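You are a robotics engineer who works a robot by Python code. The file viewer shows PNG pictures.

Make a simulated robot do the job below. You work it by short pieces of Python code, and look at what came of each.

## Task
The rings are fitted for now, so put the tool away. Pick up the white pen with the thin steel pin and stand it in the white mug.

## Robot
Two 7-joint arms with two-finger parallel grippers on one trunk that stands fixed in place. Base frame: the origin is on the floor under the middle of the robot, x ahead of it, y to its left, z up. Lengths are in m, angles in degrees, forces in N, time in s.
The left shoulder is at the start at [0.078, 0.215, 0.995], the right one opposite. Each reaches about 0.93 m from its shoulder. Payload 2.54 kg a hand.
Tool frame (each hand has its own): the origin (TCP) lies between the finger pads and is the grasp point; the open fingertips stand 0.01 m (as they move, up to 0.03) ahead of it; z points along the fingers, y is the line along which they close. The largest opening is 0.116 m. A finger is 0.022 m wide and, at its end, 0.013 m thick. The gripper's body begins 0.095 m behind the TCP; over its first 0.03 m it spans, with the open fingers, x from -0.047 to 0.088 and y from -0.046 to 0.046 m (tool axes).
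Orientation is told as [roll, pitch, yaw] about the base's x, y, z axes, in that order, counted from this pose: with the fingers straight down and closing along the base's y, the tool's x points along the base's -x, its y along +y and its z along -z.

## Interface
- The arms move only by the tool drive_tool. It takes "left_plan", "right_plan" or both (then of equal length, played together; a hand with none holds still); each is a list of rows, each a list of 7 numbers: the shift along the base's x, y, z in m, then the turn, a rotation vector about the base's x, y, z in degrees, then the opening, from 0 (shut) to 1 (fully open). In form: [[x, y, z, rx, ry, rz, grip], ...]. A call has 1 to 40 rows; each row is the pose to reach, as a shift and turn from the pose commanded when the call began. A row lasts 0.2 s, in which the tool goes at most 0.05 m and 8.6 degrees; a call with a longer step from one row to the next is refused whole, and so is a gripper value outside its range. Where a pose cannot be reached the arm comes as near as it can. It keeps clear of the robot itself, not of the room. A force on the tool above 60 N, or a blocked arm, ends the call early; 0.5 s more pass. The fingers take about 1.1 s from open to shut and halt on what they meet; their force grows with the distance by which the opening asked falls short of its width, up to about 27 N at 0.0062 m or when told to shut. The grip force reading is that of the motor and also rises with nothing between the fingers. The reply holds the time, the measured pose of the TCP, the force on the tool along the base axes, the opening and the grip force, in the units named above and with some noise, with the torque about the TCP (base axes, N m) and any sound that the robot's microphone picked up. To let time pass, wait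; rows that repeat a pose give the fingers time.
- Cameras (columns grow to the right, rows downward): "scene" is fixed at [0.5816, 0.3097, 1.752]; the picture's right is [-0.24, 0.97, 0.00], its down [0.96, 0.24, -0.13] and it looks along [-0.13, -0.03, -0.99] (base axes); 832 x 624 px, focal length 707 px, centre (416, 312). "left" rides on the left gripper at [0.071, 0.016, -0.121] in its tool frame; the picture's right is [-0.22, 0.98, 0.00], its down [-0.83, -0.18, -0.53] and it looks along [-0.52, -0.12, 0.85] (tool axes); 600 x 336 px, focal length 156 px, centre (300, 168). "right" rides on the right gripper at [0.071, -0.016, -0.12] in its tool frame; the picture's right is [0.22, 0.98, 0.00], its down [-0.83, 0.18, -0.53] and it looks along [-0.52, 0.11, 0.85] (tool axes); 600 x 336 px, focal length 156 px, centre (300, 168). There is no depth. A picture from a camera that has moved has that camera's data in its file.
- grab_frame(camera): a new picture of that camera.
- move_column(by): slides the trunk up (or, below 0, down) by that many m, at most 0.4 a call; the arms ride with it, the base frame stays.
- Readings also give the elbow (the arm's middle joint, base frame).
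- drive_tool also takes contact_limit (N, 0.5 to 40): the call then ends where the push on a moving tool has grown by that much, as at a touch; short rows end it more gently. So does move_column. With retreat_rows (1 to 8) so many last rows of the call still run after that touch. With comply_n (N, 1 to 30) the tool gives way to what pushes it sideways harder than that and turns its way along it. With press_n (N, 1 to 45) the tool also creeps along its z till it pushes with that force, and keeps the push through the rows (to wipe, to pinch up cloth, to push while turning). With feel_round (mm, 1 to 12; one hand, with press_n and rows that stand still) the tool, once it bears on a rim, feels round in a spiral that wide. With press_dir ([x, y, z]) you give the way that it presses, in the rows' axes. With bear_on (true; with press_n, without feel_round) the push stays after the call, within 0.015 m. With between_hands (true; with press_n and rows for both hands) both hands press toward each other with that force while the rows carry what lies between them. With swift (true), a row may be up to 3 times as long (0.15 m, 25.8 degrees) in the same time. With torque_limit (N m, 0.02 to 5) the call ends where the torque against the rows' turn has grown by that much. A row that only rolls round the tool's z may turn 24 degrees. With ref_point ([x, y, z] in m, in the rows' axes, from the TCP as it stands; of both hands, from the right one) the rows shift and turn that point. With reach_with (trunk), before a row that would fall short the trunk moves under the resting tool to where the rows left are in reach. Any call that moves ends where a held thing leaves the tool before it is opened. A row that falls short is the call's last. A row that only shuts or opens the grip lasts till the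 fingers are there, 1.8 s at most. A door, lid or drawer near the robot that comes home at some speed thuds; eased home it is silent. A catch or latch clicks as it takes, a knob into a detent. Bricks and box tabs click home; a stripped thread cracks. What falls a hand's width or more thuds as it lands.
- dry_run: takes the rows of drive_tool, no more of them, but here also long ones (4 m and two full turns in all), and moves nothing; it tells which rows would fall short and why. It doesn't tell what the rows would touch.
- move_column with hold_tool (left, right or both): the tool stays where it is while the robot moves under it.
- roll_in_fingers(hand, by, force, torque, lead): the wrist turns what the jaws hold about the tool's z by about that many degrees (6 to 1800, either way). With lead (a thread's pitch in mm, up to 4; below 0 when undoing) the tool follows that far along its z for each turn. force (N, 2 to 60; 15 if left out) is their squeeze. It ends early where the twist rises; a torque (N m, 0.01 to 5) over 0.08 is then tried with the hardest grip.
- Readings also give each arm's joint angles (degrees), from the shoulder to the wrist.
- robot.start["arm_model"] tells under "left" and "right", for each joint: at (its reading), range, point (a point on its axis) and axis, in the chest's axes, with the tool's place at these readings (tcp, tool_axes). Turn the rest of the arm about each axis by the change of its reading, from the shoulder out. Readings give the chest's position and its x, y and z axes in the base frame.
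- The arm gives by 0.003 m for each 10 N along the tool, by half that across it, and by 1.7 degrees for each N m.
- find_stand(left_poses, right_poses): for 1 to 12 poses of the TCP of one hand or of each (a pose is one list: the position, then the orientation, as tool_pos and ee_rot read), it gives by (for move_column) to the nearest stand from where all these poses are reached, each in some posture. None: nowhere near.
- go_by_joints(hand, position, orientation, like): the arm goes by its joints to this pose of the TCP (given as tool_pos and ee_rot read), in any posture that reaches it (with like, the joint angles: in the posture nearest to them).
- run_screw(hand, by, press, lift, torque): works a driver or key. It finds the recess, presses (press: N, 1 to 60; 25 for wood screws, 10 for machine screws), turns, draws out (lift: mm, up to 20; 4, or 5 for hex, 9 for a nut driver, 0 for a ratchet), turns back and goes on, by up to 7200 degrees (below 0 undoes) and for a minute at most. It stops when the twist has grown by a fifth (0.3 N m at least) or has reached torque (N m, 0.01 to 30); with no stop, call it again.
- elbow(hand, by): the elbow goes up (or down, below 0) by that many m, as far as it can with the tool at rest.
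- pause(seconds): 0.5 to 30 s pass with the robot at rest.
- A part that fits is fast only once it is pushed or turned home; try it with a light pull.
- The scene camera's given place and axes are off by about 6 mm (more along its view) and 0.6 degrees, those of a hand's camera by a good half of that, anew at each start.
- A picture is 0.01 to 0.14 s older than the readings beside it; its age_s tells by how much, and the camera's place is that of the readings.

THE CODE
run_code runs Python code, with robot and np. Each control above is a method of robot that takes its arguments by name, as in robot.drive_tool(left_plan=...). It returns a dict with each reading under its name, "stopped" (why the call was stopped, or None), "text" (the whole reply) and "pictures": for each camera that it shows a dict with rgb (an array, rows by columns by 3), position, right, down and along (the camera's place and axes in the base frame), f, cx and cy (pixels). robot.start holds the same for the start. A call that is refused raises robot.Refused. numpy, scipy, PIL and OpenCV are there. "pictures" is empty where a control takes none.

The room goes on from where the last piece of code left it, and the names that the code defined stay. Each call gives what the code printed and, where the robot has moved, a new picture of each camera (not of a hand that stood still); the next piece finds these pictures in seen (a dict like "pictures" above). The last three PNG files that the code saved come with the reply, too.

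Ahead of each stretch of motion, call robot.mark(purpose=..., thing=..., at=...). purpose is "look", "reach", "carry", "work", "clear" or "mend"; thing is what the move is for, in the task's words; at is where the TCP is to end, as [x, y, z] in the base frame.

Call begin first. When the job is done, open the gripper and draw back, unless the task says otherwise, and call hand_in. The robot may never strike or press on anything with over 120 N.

Request:
begin()

```text
The code runs in /workdir/runs/start0.
time: 0.0
left_tool_pos: [0.4171, 0.4316, 1.1513]
left_ee_rot: [0.2, 0.0, 0.0]
left_ft_force: [0.5, -0.5, -0.3]
left_torque: [0.01, -0.01, -0.03]
left_width: 0.1158
left_grip_force: 0.1
left_joint angles: [134.3, -15.5, 83.0, 78.2, 48.7, 113.8, 105.3]
left_elbow: [0.3208, 0.1385, 1.2399]
right_tool_pos: [0.4803, 0.0331, 1.1036]
right_ee_rot: [0.0, 0.0, 0.0]
right_ft_force: [0.5, 1.2, 0.6]
right_torque: [0.03, 0.0, 0.01]
right_width: 0.1157
right_grip_force: 0.1
right_joint angles: [131.1, 9.9, -90.9, 71.2, -52.5, 107.7, -113.0]
right_elbow: [0.3429, -0.2568, 1.2259]
trunk travel left (down, up): [-0.232, 0.057]
chest position: [0.0484, 0.0006, 0.9952]
chest axes: [[1.0, 0.0004, 0.0], [-0.0004, 1.0, 0.0], [0.0, 0.0, 1.0]]
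at 0 s; pictures: scene, right, left
```

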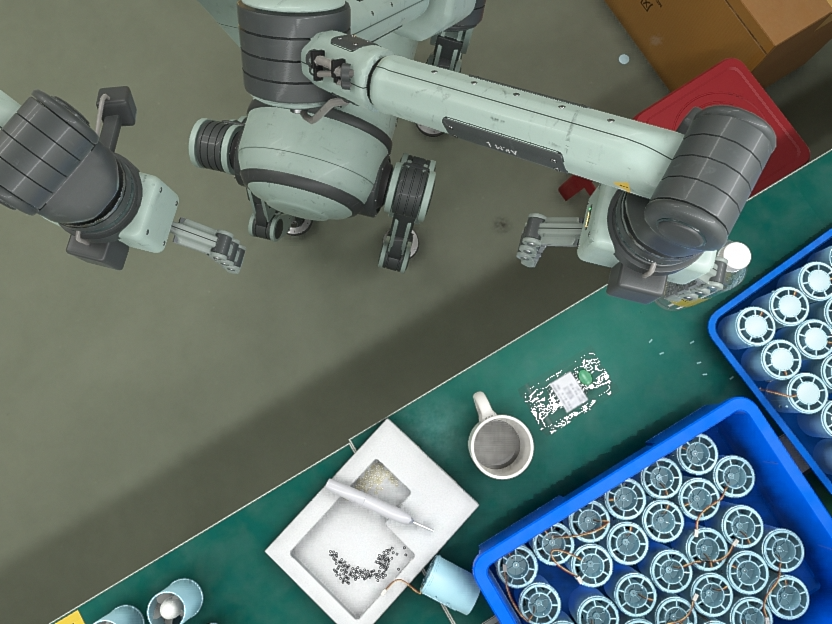

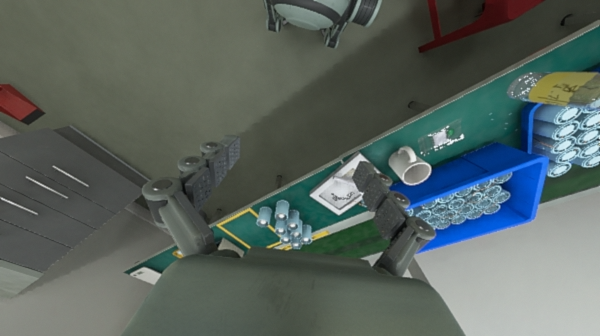

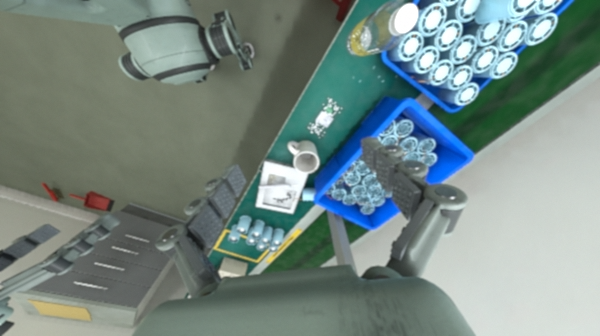

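```python
from PIL import Image
import cv2
print(robot.start.keys())
P=robot.start['pictures']
for k,v in P.items():
    print(k,{a:b for a,b in v.items() if a!='rgb'})
def crop(p,box,s,name):
    im=Image.fromarray(np.asarray(p['rgb']).astype(np.uint8)).crop(box)
    im=im.resize((im.width*s,im.height*s),Image.BICUBIC); im.save(name)
crop(P['scene'],(250,370,560,624),4,'a.png')
crop(P['right'],(290,120,450,240),7,'b.png')
crop(P['left'],(230,120,350,230),8,'c.png')
print(robot.start['arm_model'])
```

```text
dict_keys(['stopped', 'text', 'time', 'left_tool_pos', 'left_ee_rot', 'left_ft_force', 'left_torque', 'left_width', 'left_grip_force', 'left_joint angles', 'left_elbow', 'right_tool_pos', 'right_ee_rot', 'right_ft_force', 'right_torque', 'right_width', 'right_grip_force', 'right_joint angles', 'right_elbow', 'trunk travel left (down, up)', 'chest position', 'chest axes', 'pictures', 'arm_model'])
scene {'position': array([0.5816, 0.3097, 1.752 ]), 'right': array([-0.2445,  0.9696,  0.    ]), 'down': array([ 0.9611,  0.2424, -0.1327]), 'along': array([-0.1286, -0.0324, -0.9912]), 'f': 707.1, 'cx': 416.0, 'cy': 312.0, 'age_s': 0.098}
right {'position': array([0.4084, 0.0188, 1.2241]), 'right': array([-2.144e-01,  9.768e-01, -7.000e-04]), 'down': array([0.8255, 0.1816, 0.5344]), 'along': array([ 0.5222,  0.1141, -0.8452]), 'f': 156.0, 'cx': 300.0, 'cy': 168.0, 'age_s': 0.099}
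left {'position': array([0.3462, 0.4474, 1.2704]), 'right': array([0.2152, 0.9766, 0.0012]), 'down': array([ 0.8256, -0.1825,  0.534 ]), 'along': array([ 0.5216, -0.1138, -0.8455]), 'f': 156.0, 'cx': 300.0, 'cy': 168.0, 'age_s': 0.088}
{'left': {'at': [134.34, -15.54, 82.96, 78.24, 48.69, 113.81, 105.35], 'range': [[-66.0, 170.0], [-23.0, 147.0], [-147.0, 147.0], [2.0, 144.0], [-164.0, 164.0], [-115.0, 115.0], [-172.0, 172.0]], 'point': [[0.03, 0.1506, 0.0], [0.03, 0.215, 0.0], [0.1024, 0.1869, 0.0707], [0.2733, 0.1404, 0.2411], [0.3128, 0.2271, 0.2973], [0.3689, 0.4309, 0.3909], [0.3689, 0.431, 0.3359]], 'axis': [[0.0, -1.0, 0.0], [-0.6989, 0.0, 0.7153], [-0.6891, 0.2679, -0.6733], [-0.7171, -0.1181, 0.6869], [-0.2428, -0.8815, -0.405], [-0.9641, 0.2655, 0.0001], [-0.0003, -0.0014, 1.0]], 'slides': [False, False, False, False, False, False, False], 'tcp': [0.369, 0.4313, 0.1559], 'tool_axes': [[-1.0, 0.0009, -0.0003], [0.0009, 1.0, 0.0014], [0.0003, 0.0014, -1.0]]}, 'right': {'at': [131.06, 9.9, -90.93, 71.24, -52.48, 107.67, -112.98], 'range': [[-66.0, 170.0], [-23.0, 147.0], [-147.0, 147.0], [2.0, 144.0], [-164.0, 164.0], [-115.0, 115.0], [-172.0, 172.0]], 'point': [[0.03, -0.1506, 0.0], [0.03, -0.215, 0.0], [0.108, -0.2331, 0.0679], [0.2928, -0.2555, 0.2285], [0.3464, -0.1696, 0.2731], [0.4324, 0.0332, 0.3433], [0.4324, 0.0332, 0.2883]], 'axis': [[0.0, -1.0, 0.0], [0.6569, 0.0, -0.754], [0.7427, -0.172, 0.6471], [-0.6547, 0.016, 0.7557], [0.3718, 0.8773, 0.3035], [-0.9207, 0.3902, 0.0], [0.0, -0.0001, -1.0]], 'slides': [False, False, False, False, False, False, False], 'tcp': [0.4323, 0.0332, 0.1083], 'tool_axes': [[-1.0, -0.0002, 0.0], [-0.0002, 1.0, -0.0001], [0.0, -0.0001, -1.0]]}}
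at 0 s; pictures: a.png, b.png, c.png
```

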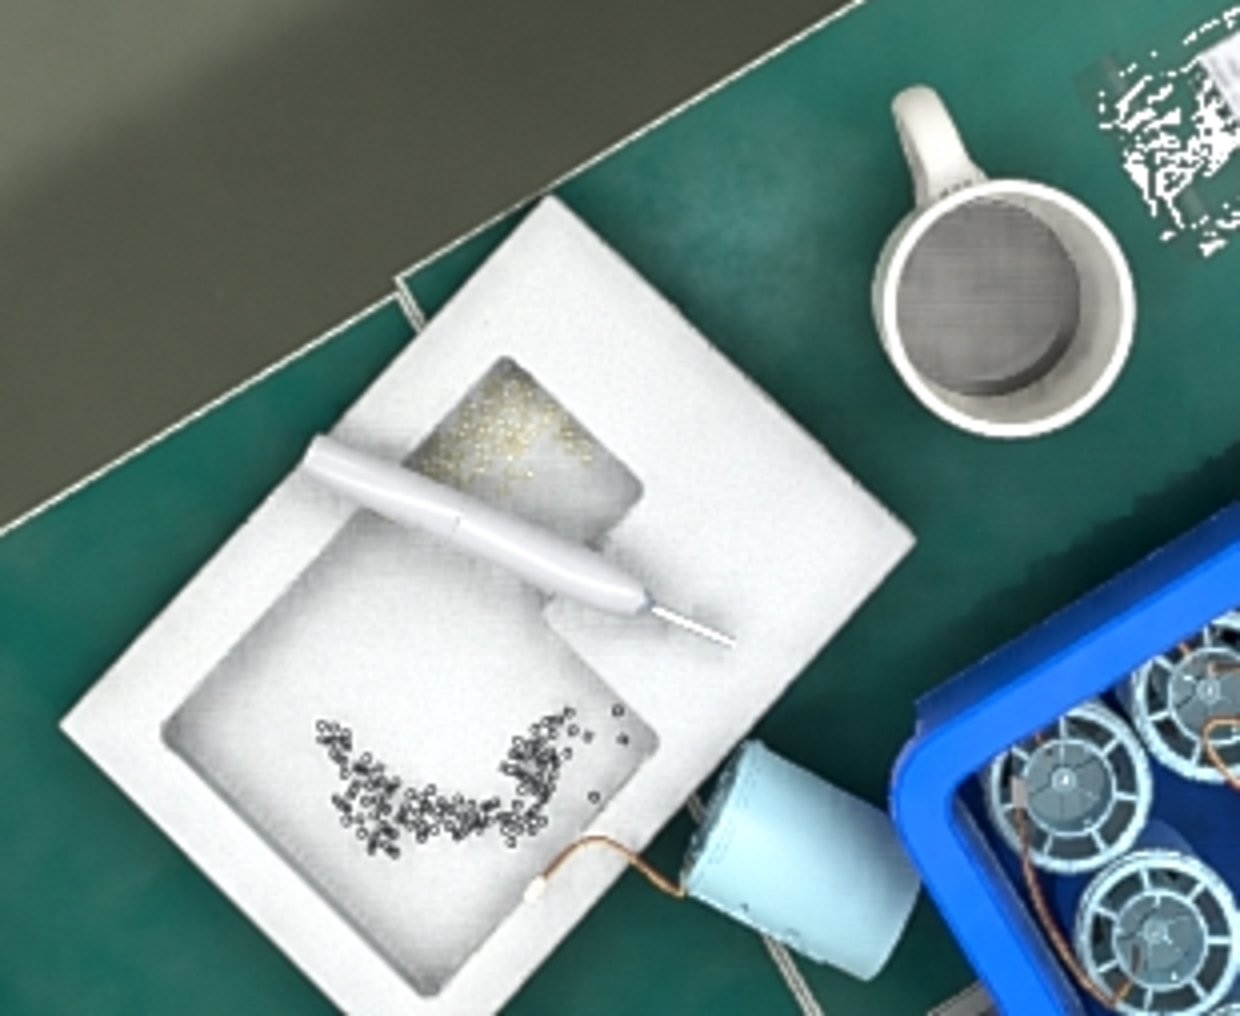

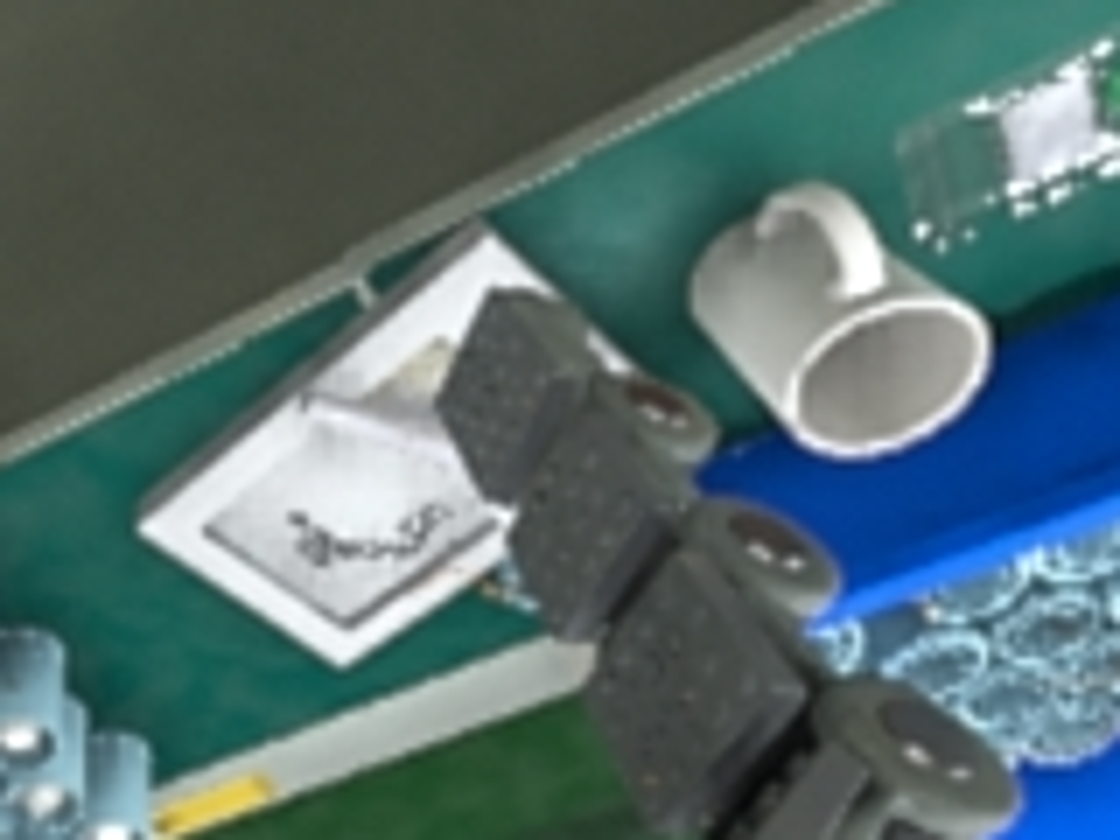

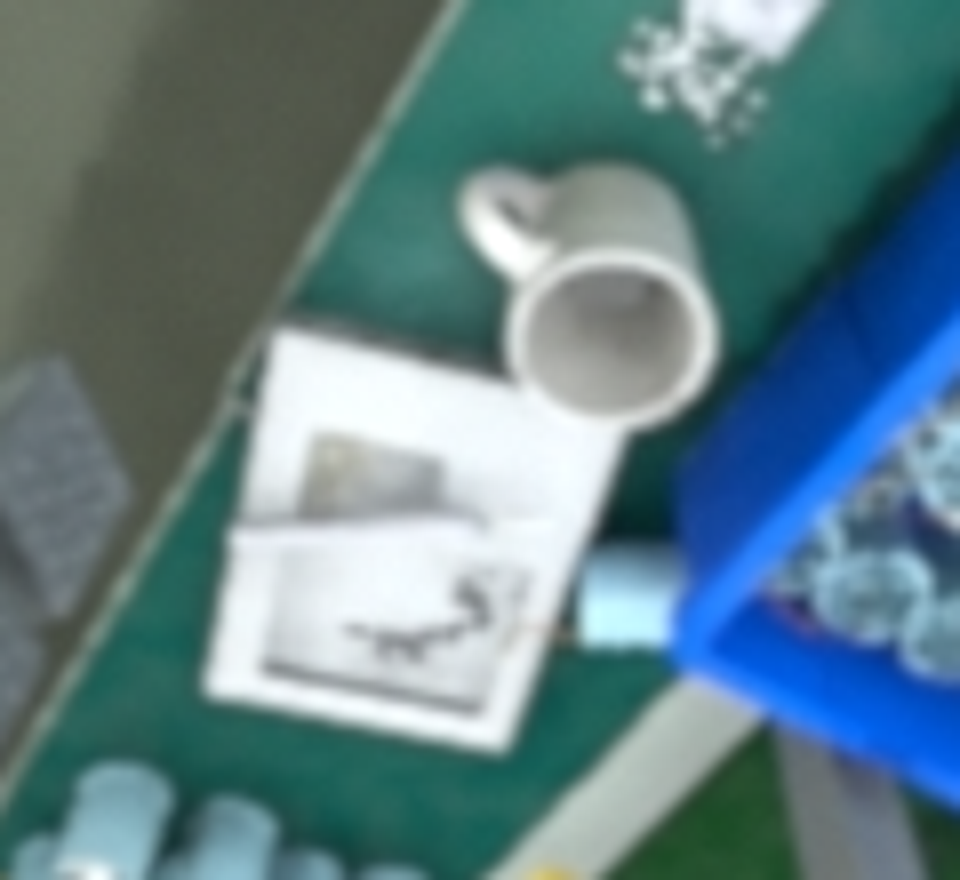

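```python
def ray(p,u,v):
    d=np.array(p['along'])+np.array(p['right'])*(u-p['cx'])/p['f']+np.array(p['down'])*(v-p['cy'])/p['f']
    return np.array(p['position']),d/np.linalg.norm(d)
def tri(obs):
    A=np.zeros((3,3));b=np.zeros(3);rs=[]
    for p,u,v in obs:
        o,d=ray(p,u,v);M=np.eye(3)-np.outer(d,d);A+=M;b+=M@o;rs.append((o,M))
    x=np.linalg.solve(A,b)
    return x.round(4),[round(float(np.linalg.norm(M@(x-o))),4) for o,M in rs]
def onz(p,u,v,z):
    o,d=ray(p,u,v);return o+d*(z-o[2])/d[2]
def proj(p,X):
    d=np.array(X)-p['position'];w=d@p['along']
    return np.array([p['cx']+p['f']*(d@p['right'])/w,p['cy']+p['f']*(d@p['down'])/w])
S=lambda u,v:(P['scene'],250+u/4,370+v/4)
Rr=lambda u,v:(P['right'],290+u/7,120+v/7)
L=lambda u,v:(P['left'],230+u/8,120+v/8)
print('tray near corner',tri([S(551,195),Rr(487,230),L(274,329)]))
print('tray right corner',tri([S(60,723),Rr(138,527),L(204,692)]))
print('tray left far',tri([S(916,541),L(632,425)]))
print('pen butt',tri([S(314,452),Rr(305,408),L(232,540)]))
print('pen tip',tri([S(735,643),L(555,525)]))
print('mug rim',tri([S(1009,308),Rr(890,377),L(612,339)]))
print('table seam',tri([S(398,280),Rr(358,282),L(232,400)]))
print('pocket corner',tri([S(162,738),Rr(203,530),L(263,672)]))
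print('pocket corner',tri([S(430,998),Rr(347,630),L(478,716)]))
```

```text
tray near corner (array([0.6012, 0.2647, 0.7602]), [0.0127, 0.0064, 0.0101])
tray right corner (array([0.8138, 0.1485, 0.7647]), [0.0117, 0.0053, 0.0094])
tray left far (array([0.6858, 0.4166, 0.7742]), [0.0079, 0.0079])
pen butt (array([0.7056, 0.2086, 0.7766]), [0.0123, 0.0046, 0.0095])
pen tip (array([0.7323, 0.3668, 0.7803]), [0.0063, 0.0063])
mug rim (array([0.5987, 0.4218, 0.835 ]), [0.0089, 0.0052, 0.0079])
table seam (array([0.6457, 0.2214, 0.7432]), [0.0099, 0.0032, 0.0078])
pocket corner (array([0.8101, 0.1843, 0.7619]), [0.0107, 0.0046, 0.0092])
pocket corner (array([0.8706, 0.2931, 0.7607]), [0.0104, 0.0047, 0.0093])
at 0 s; pictures: none, as the robot has not moved
```

```python
from scipy.spatial.transform import Rotation as Rot, Slerp
print('crate corner near tray',tri([(P['scene'],478,562),(P['left'],315,202)]))
print('crate corner left',tri([(P['scene'],745,400),(P['left'],411,99),(P['right'],548,158)]))
print('bottle cap',tri([(P['scene'],736,256),(P['left'],405,18)]))
for z in (0.77,0.78):
    print([onz(*S(*uv),z).round(4) for uv in [(314,452),(455,523),(650,604),(735,643)]])
print(onz(*S(1009,308),0.835))
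R0=np.diag([-1.,1,-1])
def Rm(rpy): return Rot.from_euler('xyz',rpy,degrees=True).as_matrix()@R0
def rpy(R): return Rot.from_matrix(R@R0.T).as_euler('xyz',degrees=True)
def Rtool(az,tilt):
    # az: heading of the tool's +x (toward the pin); tilt>0: fingers lean toward that heading
    d=np.array([np.cos(np.radians(az)),np.sin(np.radians(az)),0]);Z=np.array([0,0,1.]);t=np.radians(tilt)
    z=-Z*np.cos(t)+d*np.sin(t);x=d*np.cos(t)+Z*np.sin(t)
    return np.column_stack([x,np.cross(z,x),z])
def row(p0,Ra,p,R,g): return list(map(float,np.r_[np.array(p)-p0,Rot.from_matrix(R@Ra.T).as_rotvec(degrees=True),g]))
p0=np.array(robot.start['left_tool_pos']);Ra=Rm(robot.start['left_ee_rot'])
for a in (20,30):
    Rg=Rtool(80,a);pg=np.array([0.71,0.255,0.79])
    rows=[row(p0,Ra,pg-0.1*Rg[:,2],Rg,.4),row(p0,Ra,pg,Rg,.4),row(p0,Ra,pg+[0,0,.08],Rg,.4),row(p0,Ra,[0.61,0.39,0.98],Rtool(115,a-75),.4),row(p0,Ra,[0.61,0.39,0.87],Rtool(115,a-70),.4)]
    print(robot.dry_run(left_plan=rows)['text'])
```

```text
crate corner near tray (array([0.7401, 0.4207, 0.8753]), [0.006, 0.006])
crate corner left (array([0.4667, 0.7071, 0.8549]), [0.006, 0.0046, 0.0055])
bottle cap (array([0.3113, 0.6412, 0.9078]), [0.0019, 0.0019])
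[array([0.7103, 0.2197, 0.77  ]), array([0.7213, 0.2721, 0.77  ]), array([0.7309, 0.3425, 0.77  ]), array([0.7363, 0.3734, 0.77  ])]
[array([0.709 , 0.2206, 0.78  ]), array([0.7198, 0.2725, 0.78  ]), array([0.7294, 0.3422, 0.78  ]), array([0.7347, 0.3727, 0.78  ])]
[0.60421565 0.42890872 0.835     ]
left hand would fall short: row 1, 2, 3 (row 1: the arm would meet the robot's body; short by 0.102 m and 24.0 degrees; another posture of the arm reaches the last pose; with reach_with the robot looks for a place from which the rows are in reach)
left hand would fall short: row 1, 2, 3, 4 (row 1: the arm would meet the robot's body; short by 0.183 m and 41.0 degrees; another posture of the arm reaches the last pose; with reach_with the robot looks for a place from which the rows are in reach)
at 0 s; pictures: scene
```

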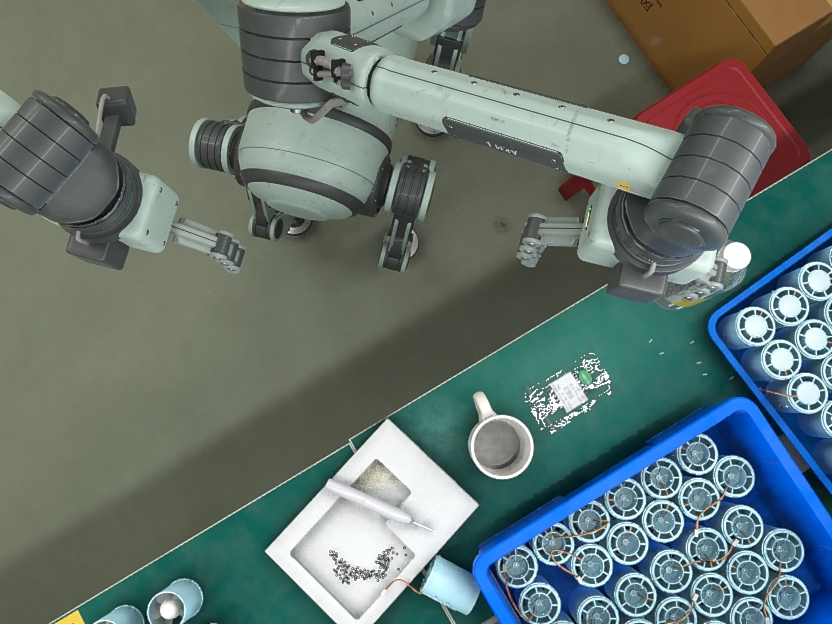

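```python
for az in (80,-100):
  for a in (0,10,15):
    sg=1 if az==80 else -1
    Rg=Rtool(az,sg*a);pg=np.array([0.715,0.255,0.79])
    rows=[row(p0,Ra,pg-0.1*Rg[:,2],Rg,.4),row(p0,Ra,pg,Rg,.4),row(p0,Ra,pg+[0,0,.08],Rg,.4),row(p0,Ra,[0.59,0.44,0.98],Rtool(az+45,sg*(a-75)),.4),row(p0,Ra,[0.59,0.45,0.87],Rtool(az+45,sg*(a-70)),.4)]
    print('L',az,a,robot.dry_run(left_plan=rows)['text'])
q0=np.array(robot.start['right_tool_pos']);Rb=Rm(robot.start['right_ee_rot'])
for az in (80,-100):
  for a in (35,45):
    sg=1 if az==80 else -1
    Rg=Rtool(az,sg*a);pg=np.array([0.712,0.245,0.79])
    rows=[row(q0,Rb,pg-0.1*Rg[:,2],Rg,.4),row(q0,Rb,pg,Rg,.4),row(q0,Rb,pg+[0,0,.08],Rg,.4)]
    print('R',az,a,robot.dry_run(right_plan=rows)['text'])
```

```text
L 80 0 every row is in reach
L 80 10 every row is in reach
L 80 15 left hand would fall short: row 1, 2, 3 (row 1: the arm would meet the other arm; short by 0.049 m and 11.0 degrees; another posture of the arm reaches the last pose; with reach_with the robot looks for a place from which the rows are in reach)
L -100 0 left hand would fall short: row 1, 2, 3, 4, 5 (row 1: joint 2, 6, 7 at its end (1 is at the shoulder); short by 0.179 m and 33.0 degrees; another posture of the arm reaches the last pose; with reach_with the robot looks for a place from which the rows are in reach)
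L -100 10 left hand would fall short: row 1, 2, 3, 4, 5 (row 1: the arm would meet the robot's body; short by 0.236 m and 43.0 degrees; another posture of the arm reaches the last pose; with reach_with the robot looks for a place from which the rows are in reach)
L -100 15 left hand would fall short: row 1, 2, 3, 4, 5 (row 1: the arm would meet the robot's body; short by 0.247 m and 46.0 degrees; another posture of the arm reaches the last pose; with reach_with the robot looks for a place from which the rows are in reach)
R 80 35 right hand would fall short: row 2, 3 (row 2: joint 2 at its end (1 is at the shoulder); short by 0.005 m and 0.0 degrees; no clear posture reaches the last pose from here; it does with the tool turned by [9.0, -10.0, -6.0] degrees about the base axes; with reach_with the robot looks for a place from which the rows are in reach)
R 80 45 every row is in reach
R -100 35 right hand would fall short: row 1, 2, 3 (row 1: joint 7 at its end (1 is at the shoulder); short by 0.109 m and 26.0 degrees; no clear posture reaches the last pose from here; it does with the tool turned by [9.0, -10.0, -6.0] degrees about the base axes; with reach_with the robot looks for a place from which the rows are in reach)
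R -100 45 right hand would fall short: row 1, 2, 3 (row 1: joint 7 at its end (1 is at the shoulder); short by 0.101 m and 26.0 degrees; another posture of the arm reaches the last pose; with reach_with the robot looks for a place from which the rows are in reach)
at 0 s; pictures: scene
```

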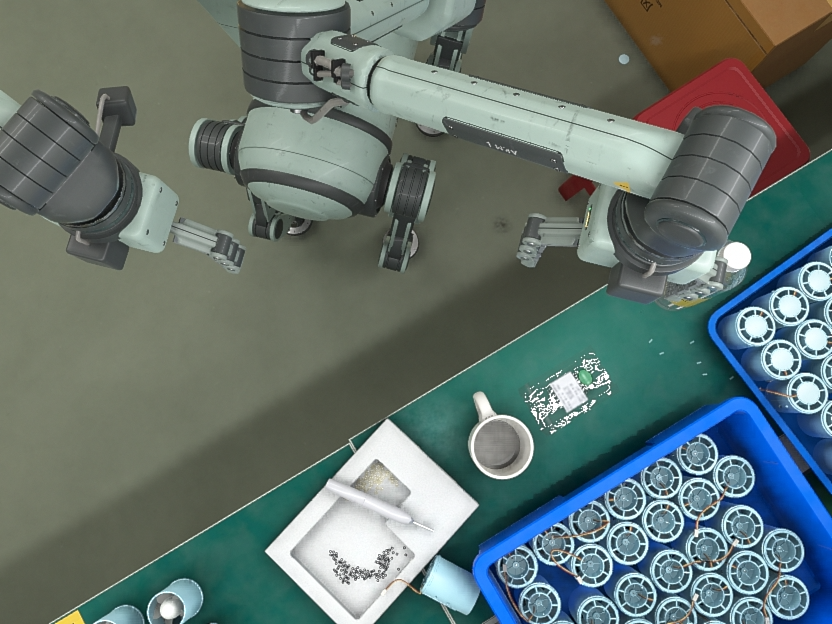

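```python
cur={'p':p0.copy(),'R':Ra.copy(),'g':1.0}
def ease(t): return 0.5-0.5*np.cos(np.pi*t)
def path(p,R,g,n,ctrl=None,rot_end=1.0,rot_start=0.0):
    rv=Rot.from_matrix(R@cur['R'].T).as_rotvec(degrees=True);rows=[]
    a=cur['p'];p=np.array(p,float)
    for i in range(1,n+1):
        t=i/n;s=ease(t);sr=ease(np.clip((t-rot_start)/(rot_end-rot_start),0,1))
        pts=[a]+[np.array(c,float) for c in (ctrl or [])]+[p]
        while len(pts)>1: pts=[(1-s)*u+s*v for u,v in zip(pts[:-1],pts[1:])]
        rows.append(list(map(float,np.r_[pts[0]-a,rv*sr,cur['g']+(g-cur['g'])*s])))
    return rows
def go(p,R,g,n,ctrl=None,rot_end=1.0,rot_start=0.0,**kw):
    rows=path(p,R,g,n,ctrl,rot_end,rot_start)
    r=robot.drive_tool(left_plan=rows,**kw)
    cur.update(p=np.array(p,float),R=R.copy(),g=g)
    print(r['text']);return r
Rg=Rtool(80.5,10);pg=np.array([0.713,0.250,0.797])
pre=pg-0.09*Rg[:,2]
rows=path(pre,Rg,0.36,20,ctrl=[[0.68,0.30,1.02]])
d=robot.dry_run(left_plan=rows)['text'];print(d,pre)
if 'every row' in d:
    robot.mark(purpose='reach',thing='white pen with the thin steel pin',at=list(map(float,pre)))
    r1=go(pre,Rg,0.36,20,ctrl=[[0.68,0.30,1.02]])
```

```text
every row is in reach [0.71042058 0.234586   0.8856327 ]
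time: 4.5
left_tool_pos: [0.7104, 0.2345, 0.8849]
left_ee_rot: [0.1, 9.9, -99.6]
left_ft_force: [0.1, 0.5, -0.2]
left_torque: [-0.02, -0.03, 0.02]
left_width: 0.0412
left_grip_force: 0.0
left_joint angles: [122.2, -16.7, 146.8, 51.9, 27.6, 76.1, 68.5]
left_elbow: [0.3739, 0.1249, 1.1621]
right_tool_pos: [0.4804, 0.0331, 1.1035]
right_ee_rot: [0.0, 0.0, 0.0]
right_ft_force: [0.7, -0.4, -0.2]
right_torque: [0.01, 0.02, 0.03]
right_width: 0.1157
right_grip_force: 0.1
right_joint angles: [131.1, 9.9, -90.9, 71.2, -52.5, 107.7, -113.0]
right_elbow: [0.3429, -0.2568, 1.2259]
left joints allow a turn about the tool's z of: [240.0, 0.0]
trunk travel left (down, up): [-0.232, 0.057]
chest position: [0.0484, 0.0006, 0.9951]
chest axes: [[1.0, 0.0, 0.0], [0.0, 1.0, -0.0001], [0.0, 0.0001, 1.0]]
at 4 s; pictures: scene, left
```

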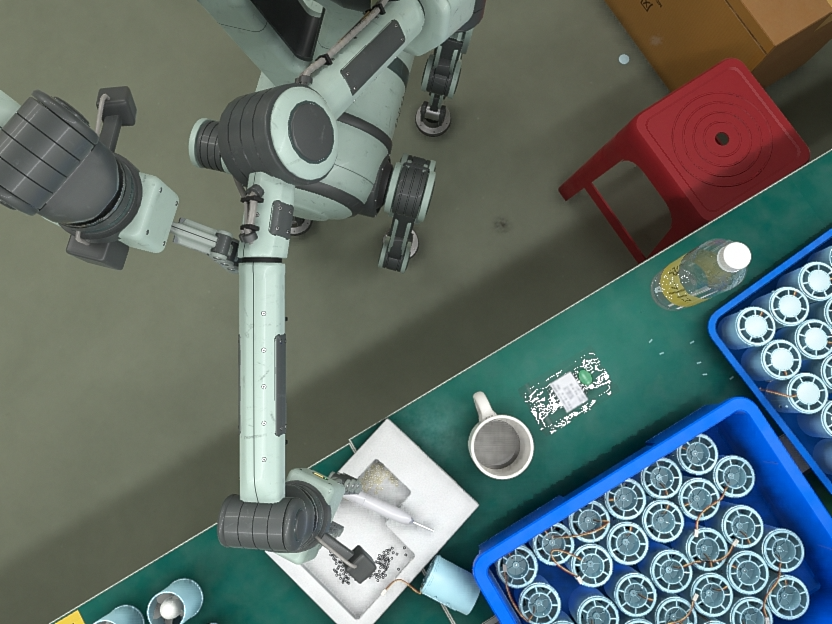

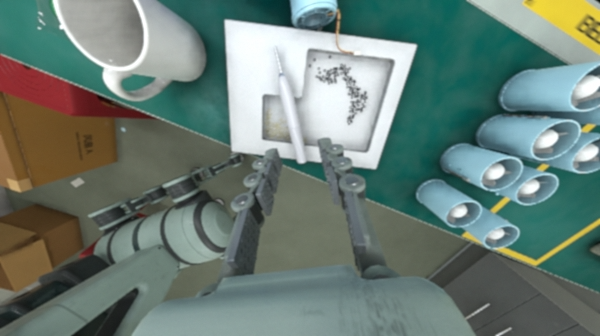

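```python
def avg(cam,n=6):
    fs=[robot.grab_frame(camera=cam)['pictures'][cam] for _ in range(n)]
    p=dict(fs[-1]);p['rgb']=np.mean([np.asarray(f['rgb'],float) for f in fs],0)
    for k in('position','right','down','along'): p[k]=np.mean([f[k] for f in fs],0)
    return p
L1=avg('left');S1=avg('scene')
print({a:b for a,b in L1.items() if a!='rgb'})
crop(L1,(215,5,425,205),6,'a.png')
crop(S1,(260,440,450,600),6,'b.png')
crop(L1,(40,0,220,110),6,'c.png')
```

```text
{'position': array([0.7349, 0.2796, 1.0165]), 'right': array([ 0.9276, -0.3718, -0.0361]), 'down': array([-0.3306, -0.8624,  0.3835]), 'along': array([-0.1737, -0.3438, -0.9229]), 'f': 156.0, 'cx': 300.0, 'cy': 168.0, 'age_s': 0.1}
at 4 s; pictures: a.png, b.png, c.png
```

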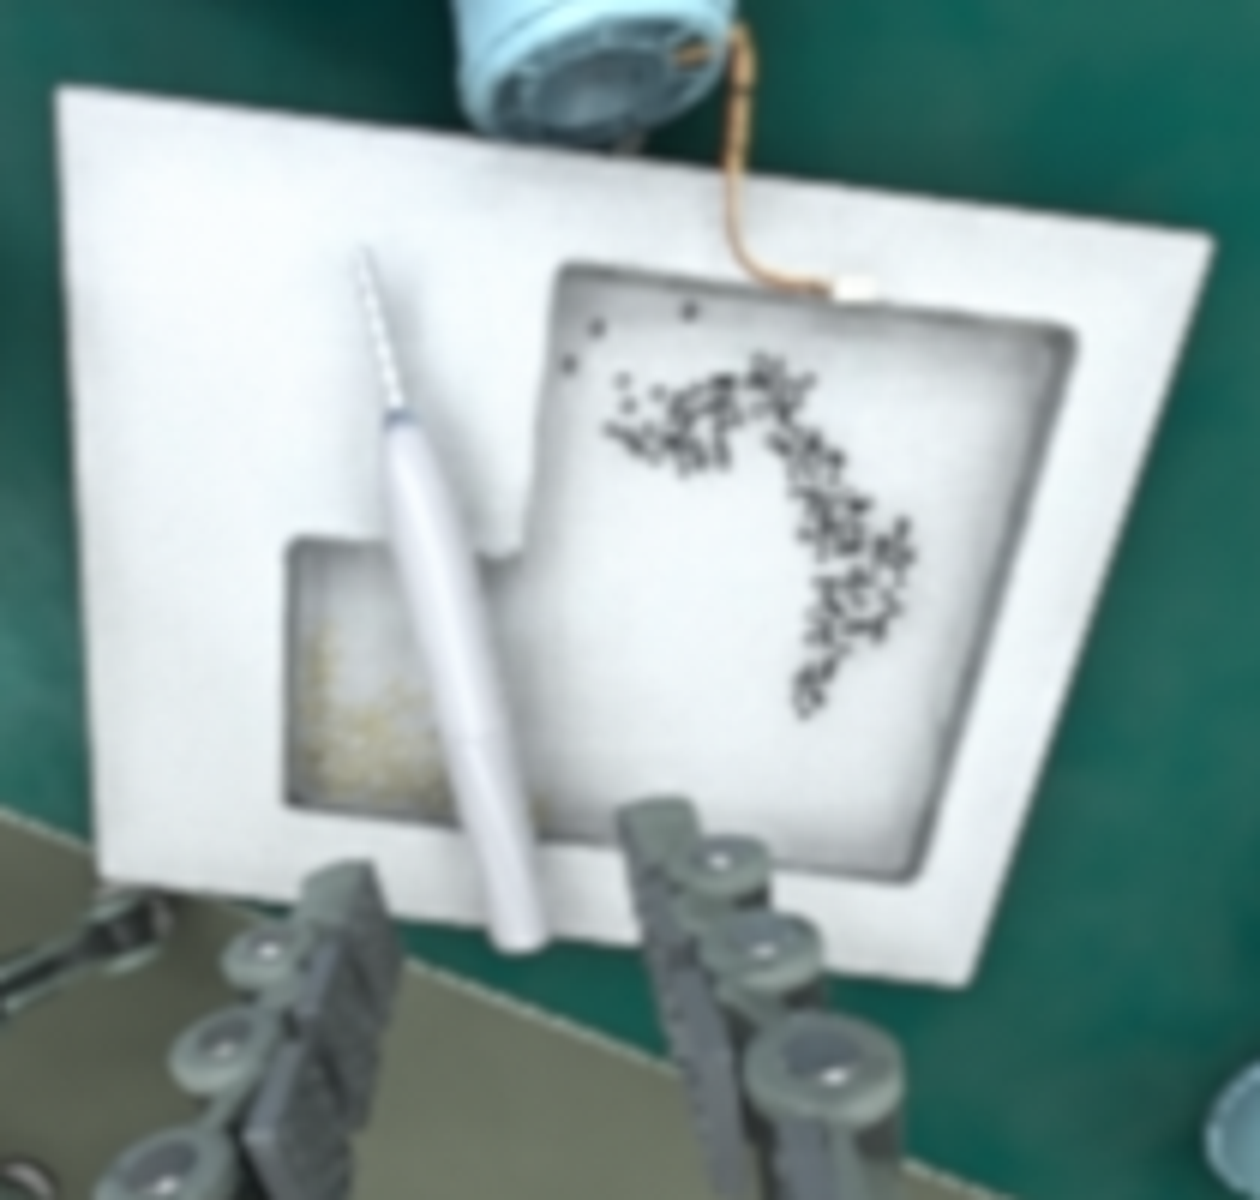

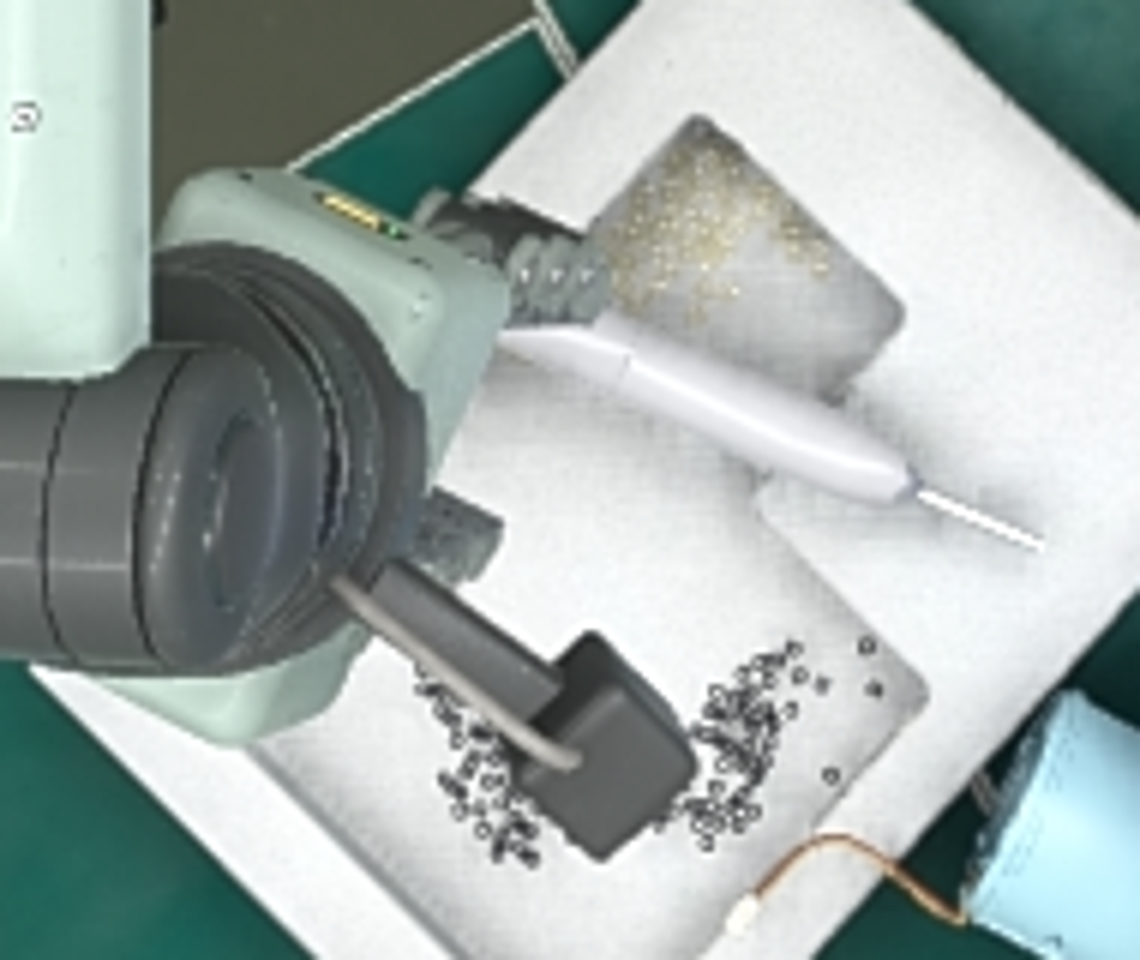

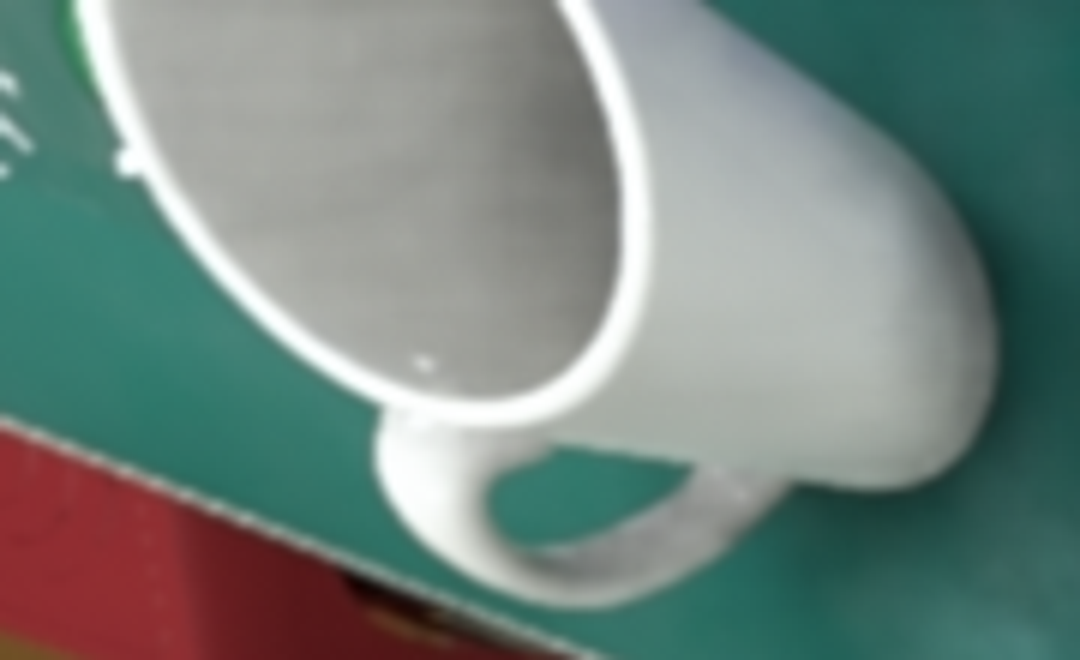

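```python
from scipy.optimize import least_squares
def pose(r,h='left'): return np.array(r[h+'_tool_pos']),Rm(r[h+'_ee_rot'])
views={'S':(P['scene'],0),'R':(P['right'],1),'L':(P['left'],2),'L1':(L1,2)}
s_=lambda u,v:('S',250+u/4,370+v/4); r_=lambda u,v:('R',290+u/7,120+v/7); l_=lambda u,v:('L',230+u/8,120+v/8)
a_=lambda u,v:('L1',215+u/6,5+v/6); sb=lambda u,v:('S',260+u/6,440+v/6)
pts={'c_near':[s_(551,193),r_(487,230),l_(274,329),a_(102,878)],
'c_right':[s_(58,723),r_(136,527),l_(203,693),a_(970,989)],
'c_left':[s_(917,541),a_(55,87)],
'c_far':[r_(343,669),l_(507,752),a_(1216,236)],
'butt':[s_(313,452),a_(523,948)],
'nose':[sb(917,490),a_(398,412)],
'tip':[sb(1044,546),a_(362,246)],
'ring1':[sb(867,645),a_(569,364)],'ring2':[sb(875,690),a_(597,327)],'ring3':[sb(831,775),a_(689,311)],
'plug':[sb(742,913),a_(853,289)],
'mug':[s_(1009,308),r_(890,377),l_(612,339)],
'seam':[s_(398,280),r_(358,282),l_(232,400)],
'cap':[('S',736,256),('L',405,18)]}
# (tool point as function of tip depth zt, pose, observation)
fing=[((0.011,-0.0206),pose(r1),a_(368,860)),((0.011,0.0206),pose(r1),a_(617,808)),((0.011,0.0206),pose(r1),sb(503,520)),((0.011,-0.0206),pose(r1),sb(592,322))]
rim=[('L1',40+u/6,v/6) for u,v in [(90,5),(150,160),(250,297),(380,392),(480,412),(580,375),(630,280),(630,170),(572,5)]]+[s_(*uv) for uv in [(889,308),(1129,308),(1009,187),(1009,430)]]
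def camfix(p,e):
    M=np.column_stack([p['right'],p['down'],p['along']]);M2=M@Rot.from_rotvec(e[3:]).as_matrix()
    q=dict(p);q.update(position=p['position']+M@e[:3],right=M2[:,0],down=M2[:,1],along=M2[:,2]);return q
def solve():
    names=list(pts)
    def res(x):
        E=x[:18].reshape(3,6);zt=x[18];rr=x[19];X=dict(zip(names,x[20:].reshape(-1,3)))
        C={k:camfix(p,E[i]) for k,(p,i) in views.items()};o=[]
        for n in names:
            for k,u,v in pts[n]: o+=list((proj(C[k],X[n])-[u,v])/0.5)
        for (tx,ty),(p,R),(k,u,v) in fing: o+=list((proj(C[k],p+R@[tx,ty,zt])-[u,v])/1.0)
        for k,u,v in rim: o.append((np.linalg.norm(onz(C[k],u,v,X['mug'][2])-X['mug'])-rr)/0.001)
        zs=np.array([X[n][2] for n in('c_near','c_right','c_left','c_far')]);o+=list((zs-zs.mean())/0.0005)
        o+=list(E[0]/np.r_[.004,.004,.008,[np.radians(.5)]*3])
        for i in(1,2): o+=list(E[i]/np.r_[[.0025]*3,[np.radians(.3)]*3])
        o.append((zt-0.026)/0.006)
        return np.array(o)
    x0=np.r_[np.zeros(18),0.026,0.039,np.concatenate([tri([(views[k][0],u,v) for k,u,v in pts[n]])[0] for n in names])]
    s=least_squares(res,x0,x_scale=0.01);sd=np.sqrt(np.diag(np.linalg.inv(s.jac.T@s.jac)))
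    print('cost',s.cost,'n',len(s.fun)-len(x0),'zt',s.x[18].round(4),sd[18].round(4),'rim r',s.x[19].round(4))
    E=s.x[:18].reshape(3,6);print(E[:,:3].round(4),np.degrees(E[:,3:]).round(2))
    X=dict(zip(names,s.x[20:].reshape(-1,3)))
    for n,d in zip(names,sd[20:].reshape(-1,3)): print(n,X[n].round(4),d.round(4))
    print(s.fun.round(1))
    return X,E
X,E=solve()
```

```text
cost 14.387576546950957 n 52 zt 0.0241 0.0027 rim r 0.0378
[[ 0.0002 -0.0017 -0.0066]
 [ 0.0001  0.0009  0.0001]
 [ 0.     -0.0016  0.001 ]] [[ 0.92 -0.85 -0.29]
 [-0.04 -0.06  0.1 ]
 [ 0.14 -0.19 -0.01]]
c_near [0.594  0.2582 0.77  ] [0.0007 0.0008 0.0024]
c_right [0.8069 0.1422 0.7702] [0.001  0.0011 0.0025]
c_left [0.6753 0.4086 0.7701] [0.0009 0.0011 0.0024]
c_far [0.8886 0.2929 0.7701] [0.0015 0.0013 0.0025]
butt [0.6975 0.2035 0.7861] [0.0007 0.0011 0.0037]
nose [0.7177 0.3266 0.7813] [0.0008 0.001  0.0041]
tip [0.7228 0.3573 0.778 ] [0.0008 0.0011 0.0036]
ring1 [0.757  0.3248 0.758 ] [0.0012 0.0012 0.0062]
ring2 [0.7655 0.3289 0.7595] [0.0012 0.0012 0.0061]
ring3 [0.7862 0.324  0.7579] [0.0016 0.0012 0.007 ]
plug [0.8173 0.3123 0.77  ] [0.002  0.0012 0.0064]
mug [0.5913 0.4127 0.8438] [0.0009 0.0009 0.0022]
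seam [0.6372 0.2138 0.7534] [0.0009 0.0009 0.0037]
cap [0.3171 0.6036 0.9727] [0.0016 0.0036 0.0069]
[-0.3 -0.2  0.5  1.   0.7  0.  -0.2  0.4 -0.9 -0.2 -0.2  0.7  1.  -0.2
 -0.6 -0.7 -0.  -0.5  0.4 -0.3 -0.1 -0.5 -0.8 -0.4  0.1 -0.2 -0.7  0.3
 -0.8 -0.5 -0.1 -0.2  0.1 -0.2  0.   0.  -0.   0.   0.   0.1 -0.1  0.1
 -0.  -0.3  0.2 -0.2  0.1 -0.3  0.3 -0.1  0.2 -0.2  0.3  0.1  0.5  0.
 -0.2  0.1 -0.3  0.9  0.5  0.5 -0.  -1.2 -1.3  0.9 -0.1  0.   0.1 -0.
  0.7  0.1 -0.4  0.5  0.8 -0.   0.1  1.5  0.3 -0.3 -0.1  0.1 -0.5 -0.4
 -0.1  0.   0.1  0.6 -0.1  0.2  0.1 -0.3  0.2  0.1  0.   0.  -0.4 -0.8
  1.8 -1.7 -0.6  0.   0.3  0.  -0.1 -0.2  0.3  0.  -0.6  0.4  0.5 -0.6
 -0.  -0.3]
at 4 s; pictures: none, as the robot has not moved
```

```python
C1=camfix(L1,E[2]);CS=camfix(P['scene'],E[0])
b1=onz(C1,*a_(523,948)[1:],0.778);b2=onz(CS,*s_(313,452)[1:],0.778);t1=onz(C1,*a_(362,246)[1:],0.778)
print(b1,b2,t1)
butt=(b1+b2)/2;dp=(t1-butt);Lp=np.linalg.norm(dp);dp/=Lp;az=np.degrees(np.arctan2(dp[1],dp[0]));print(Lp,az)
Rg=Rtool(az,10)
pg=butt+0.036*dp-0.021*Rg[:,2];print(pg)
p2=pg+[0,0,0.025]
d=robot.dry_run(left_plan=path(p2,Rg,0.36,7)+[row(cur['p'],cur['R'],pg,Rg,.36)])['text'];print(d)
if 'every row' in d:
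    robot.mark(purpose='reach',thing='white pen with the thin steel pin',at=list(map(float,p2)))
    r2=go(p2,Rg,0.36,7)
    L2=avg('left');crop(L2,(190,0,460,200),5,'a.png');crop(L2,(250,90,360,180),10,'b.png')
```

```text
[0.69667491 0.2001045  0.778     ] [0.69823693 0.20310254 0.778     ] [0.72282142 0.35732278 0.778     ]
0.15777165628479395 80.74820613374132
[0.70265749 0.23353604 0.79868096]
left hand would fall short: row 3, 4, 5, 6, 7, 8 (row 3: the arm would meet the other arm; short by 0.014 m and 0.0 degrees; another posture of the arm reaches the last pose; with reach_with the robot looks for a place from which the rows are in reach)
at 4 s; pictures: scene
```

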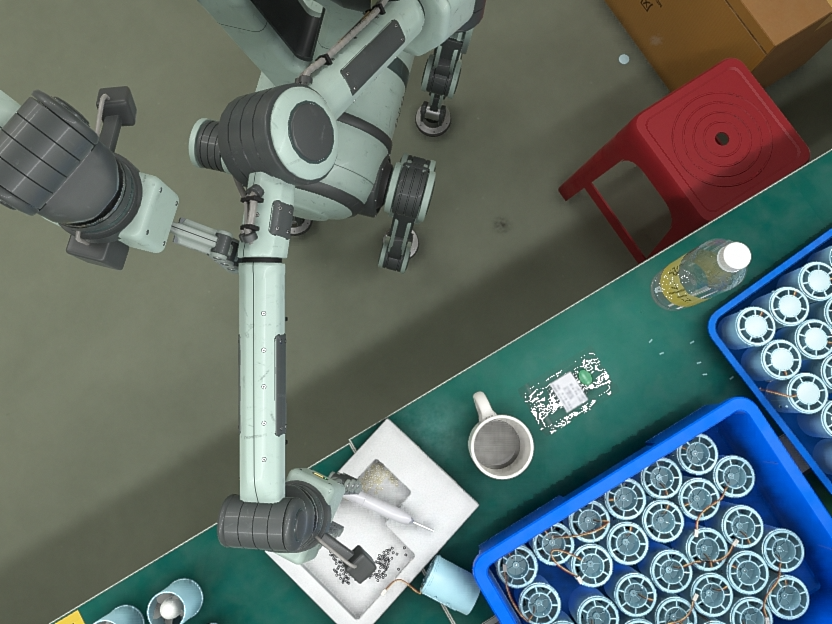

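```python
n=9
lrows=path(p2,Rg,0.36,n)
sh=np.array([-0.01,-0.10,0.0])
rrows=[list(map(float,np.r_[sh*ease(min(1,i/6)),0,0,0,1])) for i in range(1,n+1)]
d=robot.dry_run(left_plan=lrows+[row(cur['p'],cur['R'],pg,Rg,.36)],right_plan=rrows+[rrows[-1]])['text'];print(d)
if 'short' not in d:
    robot.mark(purpose='reach',thing='white pen with the thin steel pin',at=list(map(float,p2)))
    r2=go(p2,Rg,0.36,n,right_plan=rrows)
    L2=avg('left');crop(L2,(190,0,460,200),5,'a.png');crop(L2,(250,90,360,180),10,'b.png')
```

```text
every row is in reach
time: 6.6
left_tool_pos: [0.7022, 0.233, 0.8238]
left_ee_rot: [0.2, 9.8, -99.6]
left_ft_force: [0.3, 0.1, -0.5]
left_torque: [0.05, 0.01, -0.01]
left_width: 0.0412
left_grip_force: 0.1
left_joint angles: [117.6, -21.5, 140.6, 58.9, 36.9, 69.8, 64.1]
left_elbow: [0.3777, 0.1012, 1.1341]
right_tool_pos: [0.4706, -0.0667, 1.1028]
right_ee_rot: [0.0, 0.0, 0.0]
right_ft_force: [-0.2, 0.8, 0.8]
right_torque: [0.02, -0.01, -0.02]
right_width: 0.1157
right_grip_force: 0.1
right_joint angles: [135.9, 24.9, -96.8, 83.5, -49.5, 106.8, -117.8]
right_elbow: [0.3077, -0.3412, 1.225]
left joints allow a turn about the tool's z of: [240.0, -110.0]
right joints allow a turn about the tool's z of: [320.0, -60.0]
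trunk travel left (down, up): [-0.232, 0.057]
chest position: [0.0484, 0.0006, 0.9949]
chest axes: [[1.0, 0.0, 0.0], [0.0, 1.0, 0.0], [0.0, 0.0, 1.0]]
at 7 s; pictures: scene, right, left, a.png, b.png
```

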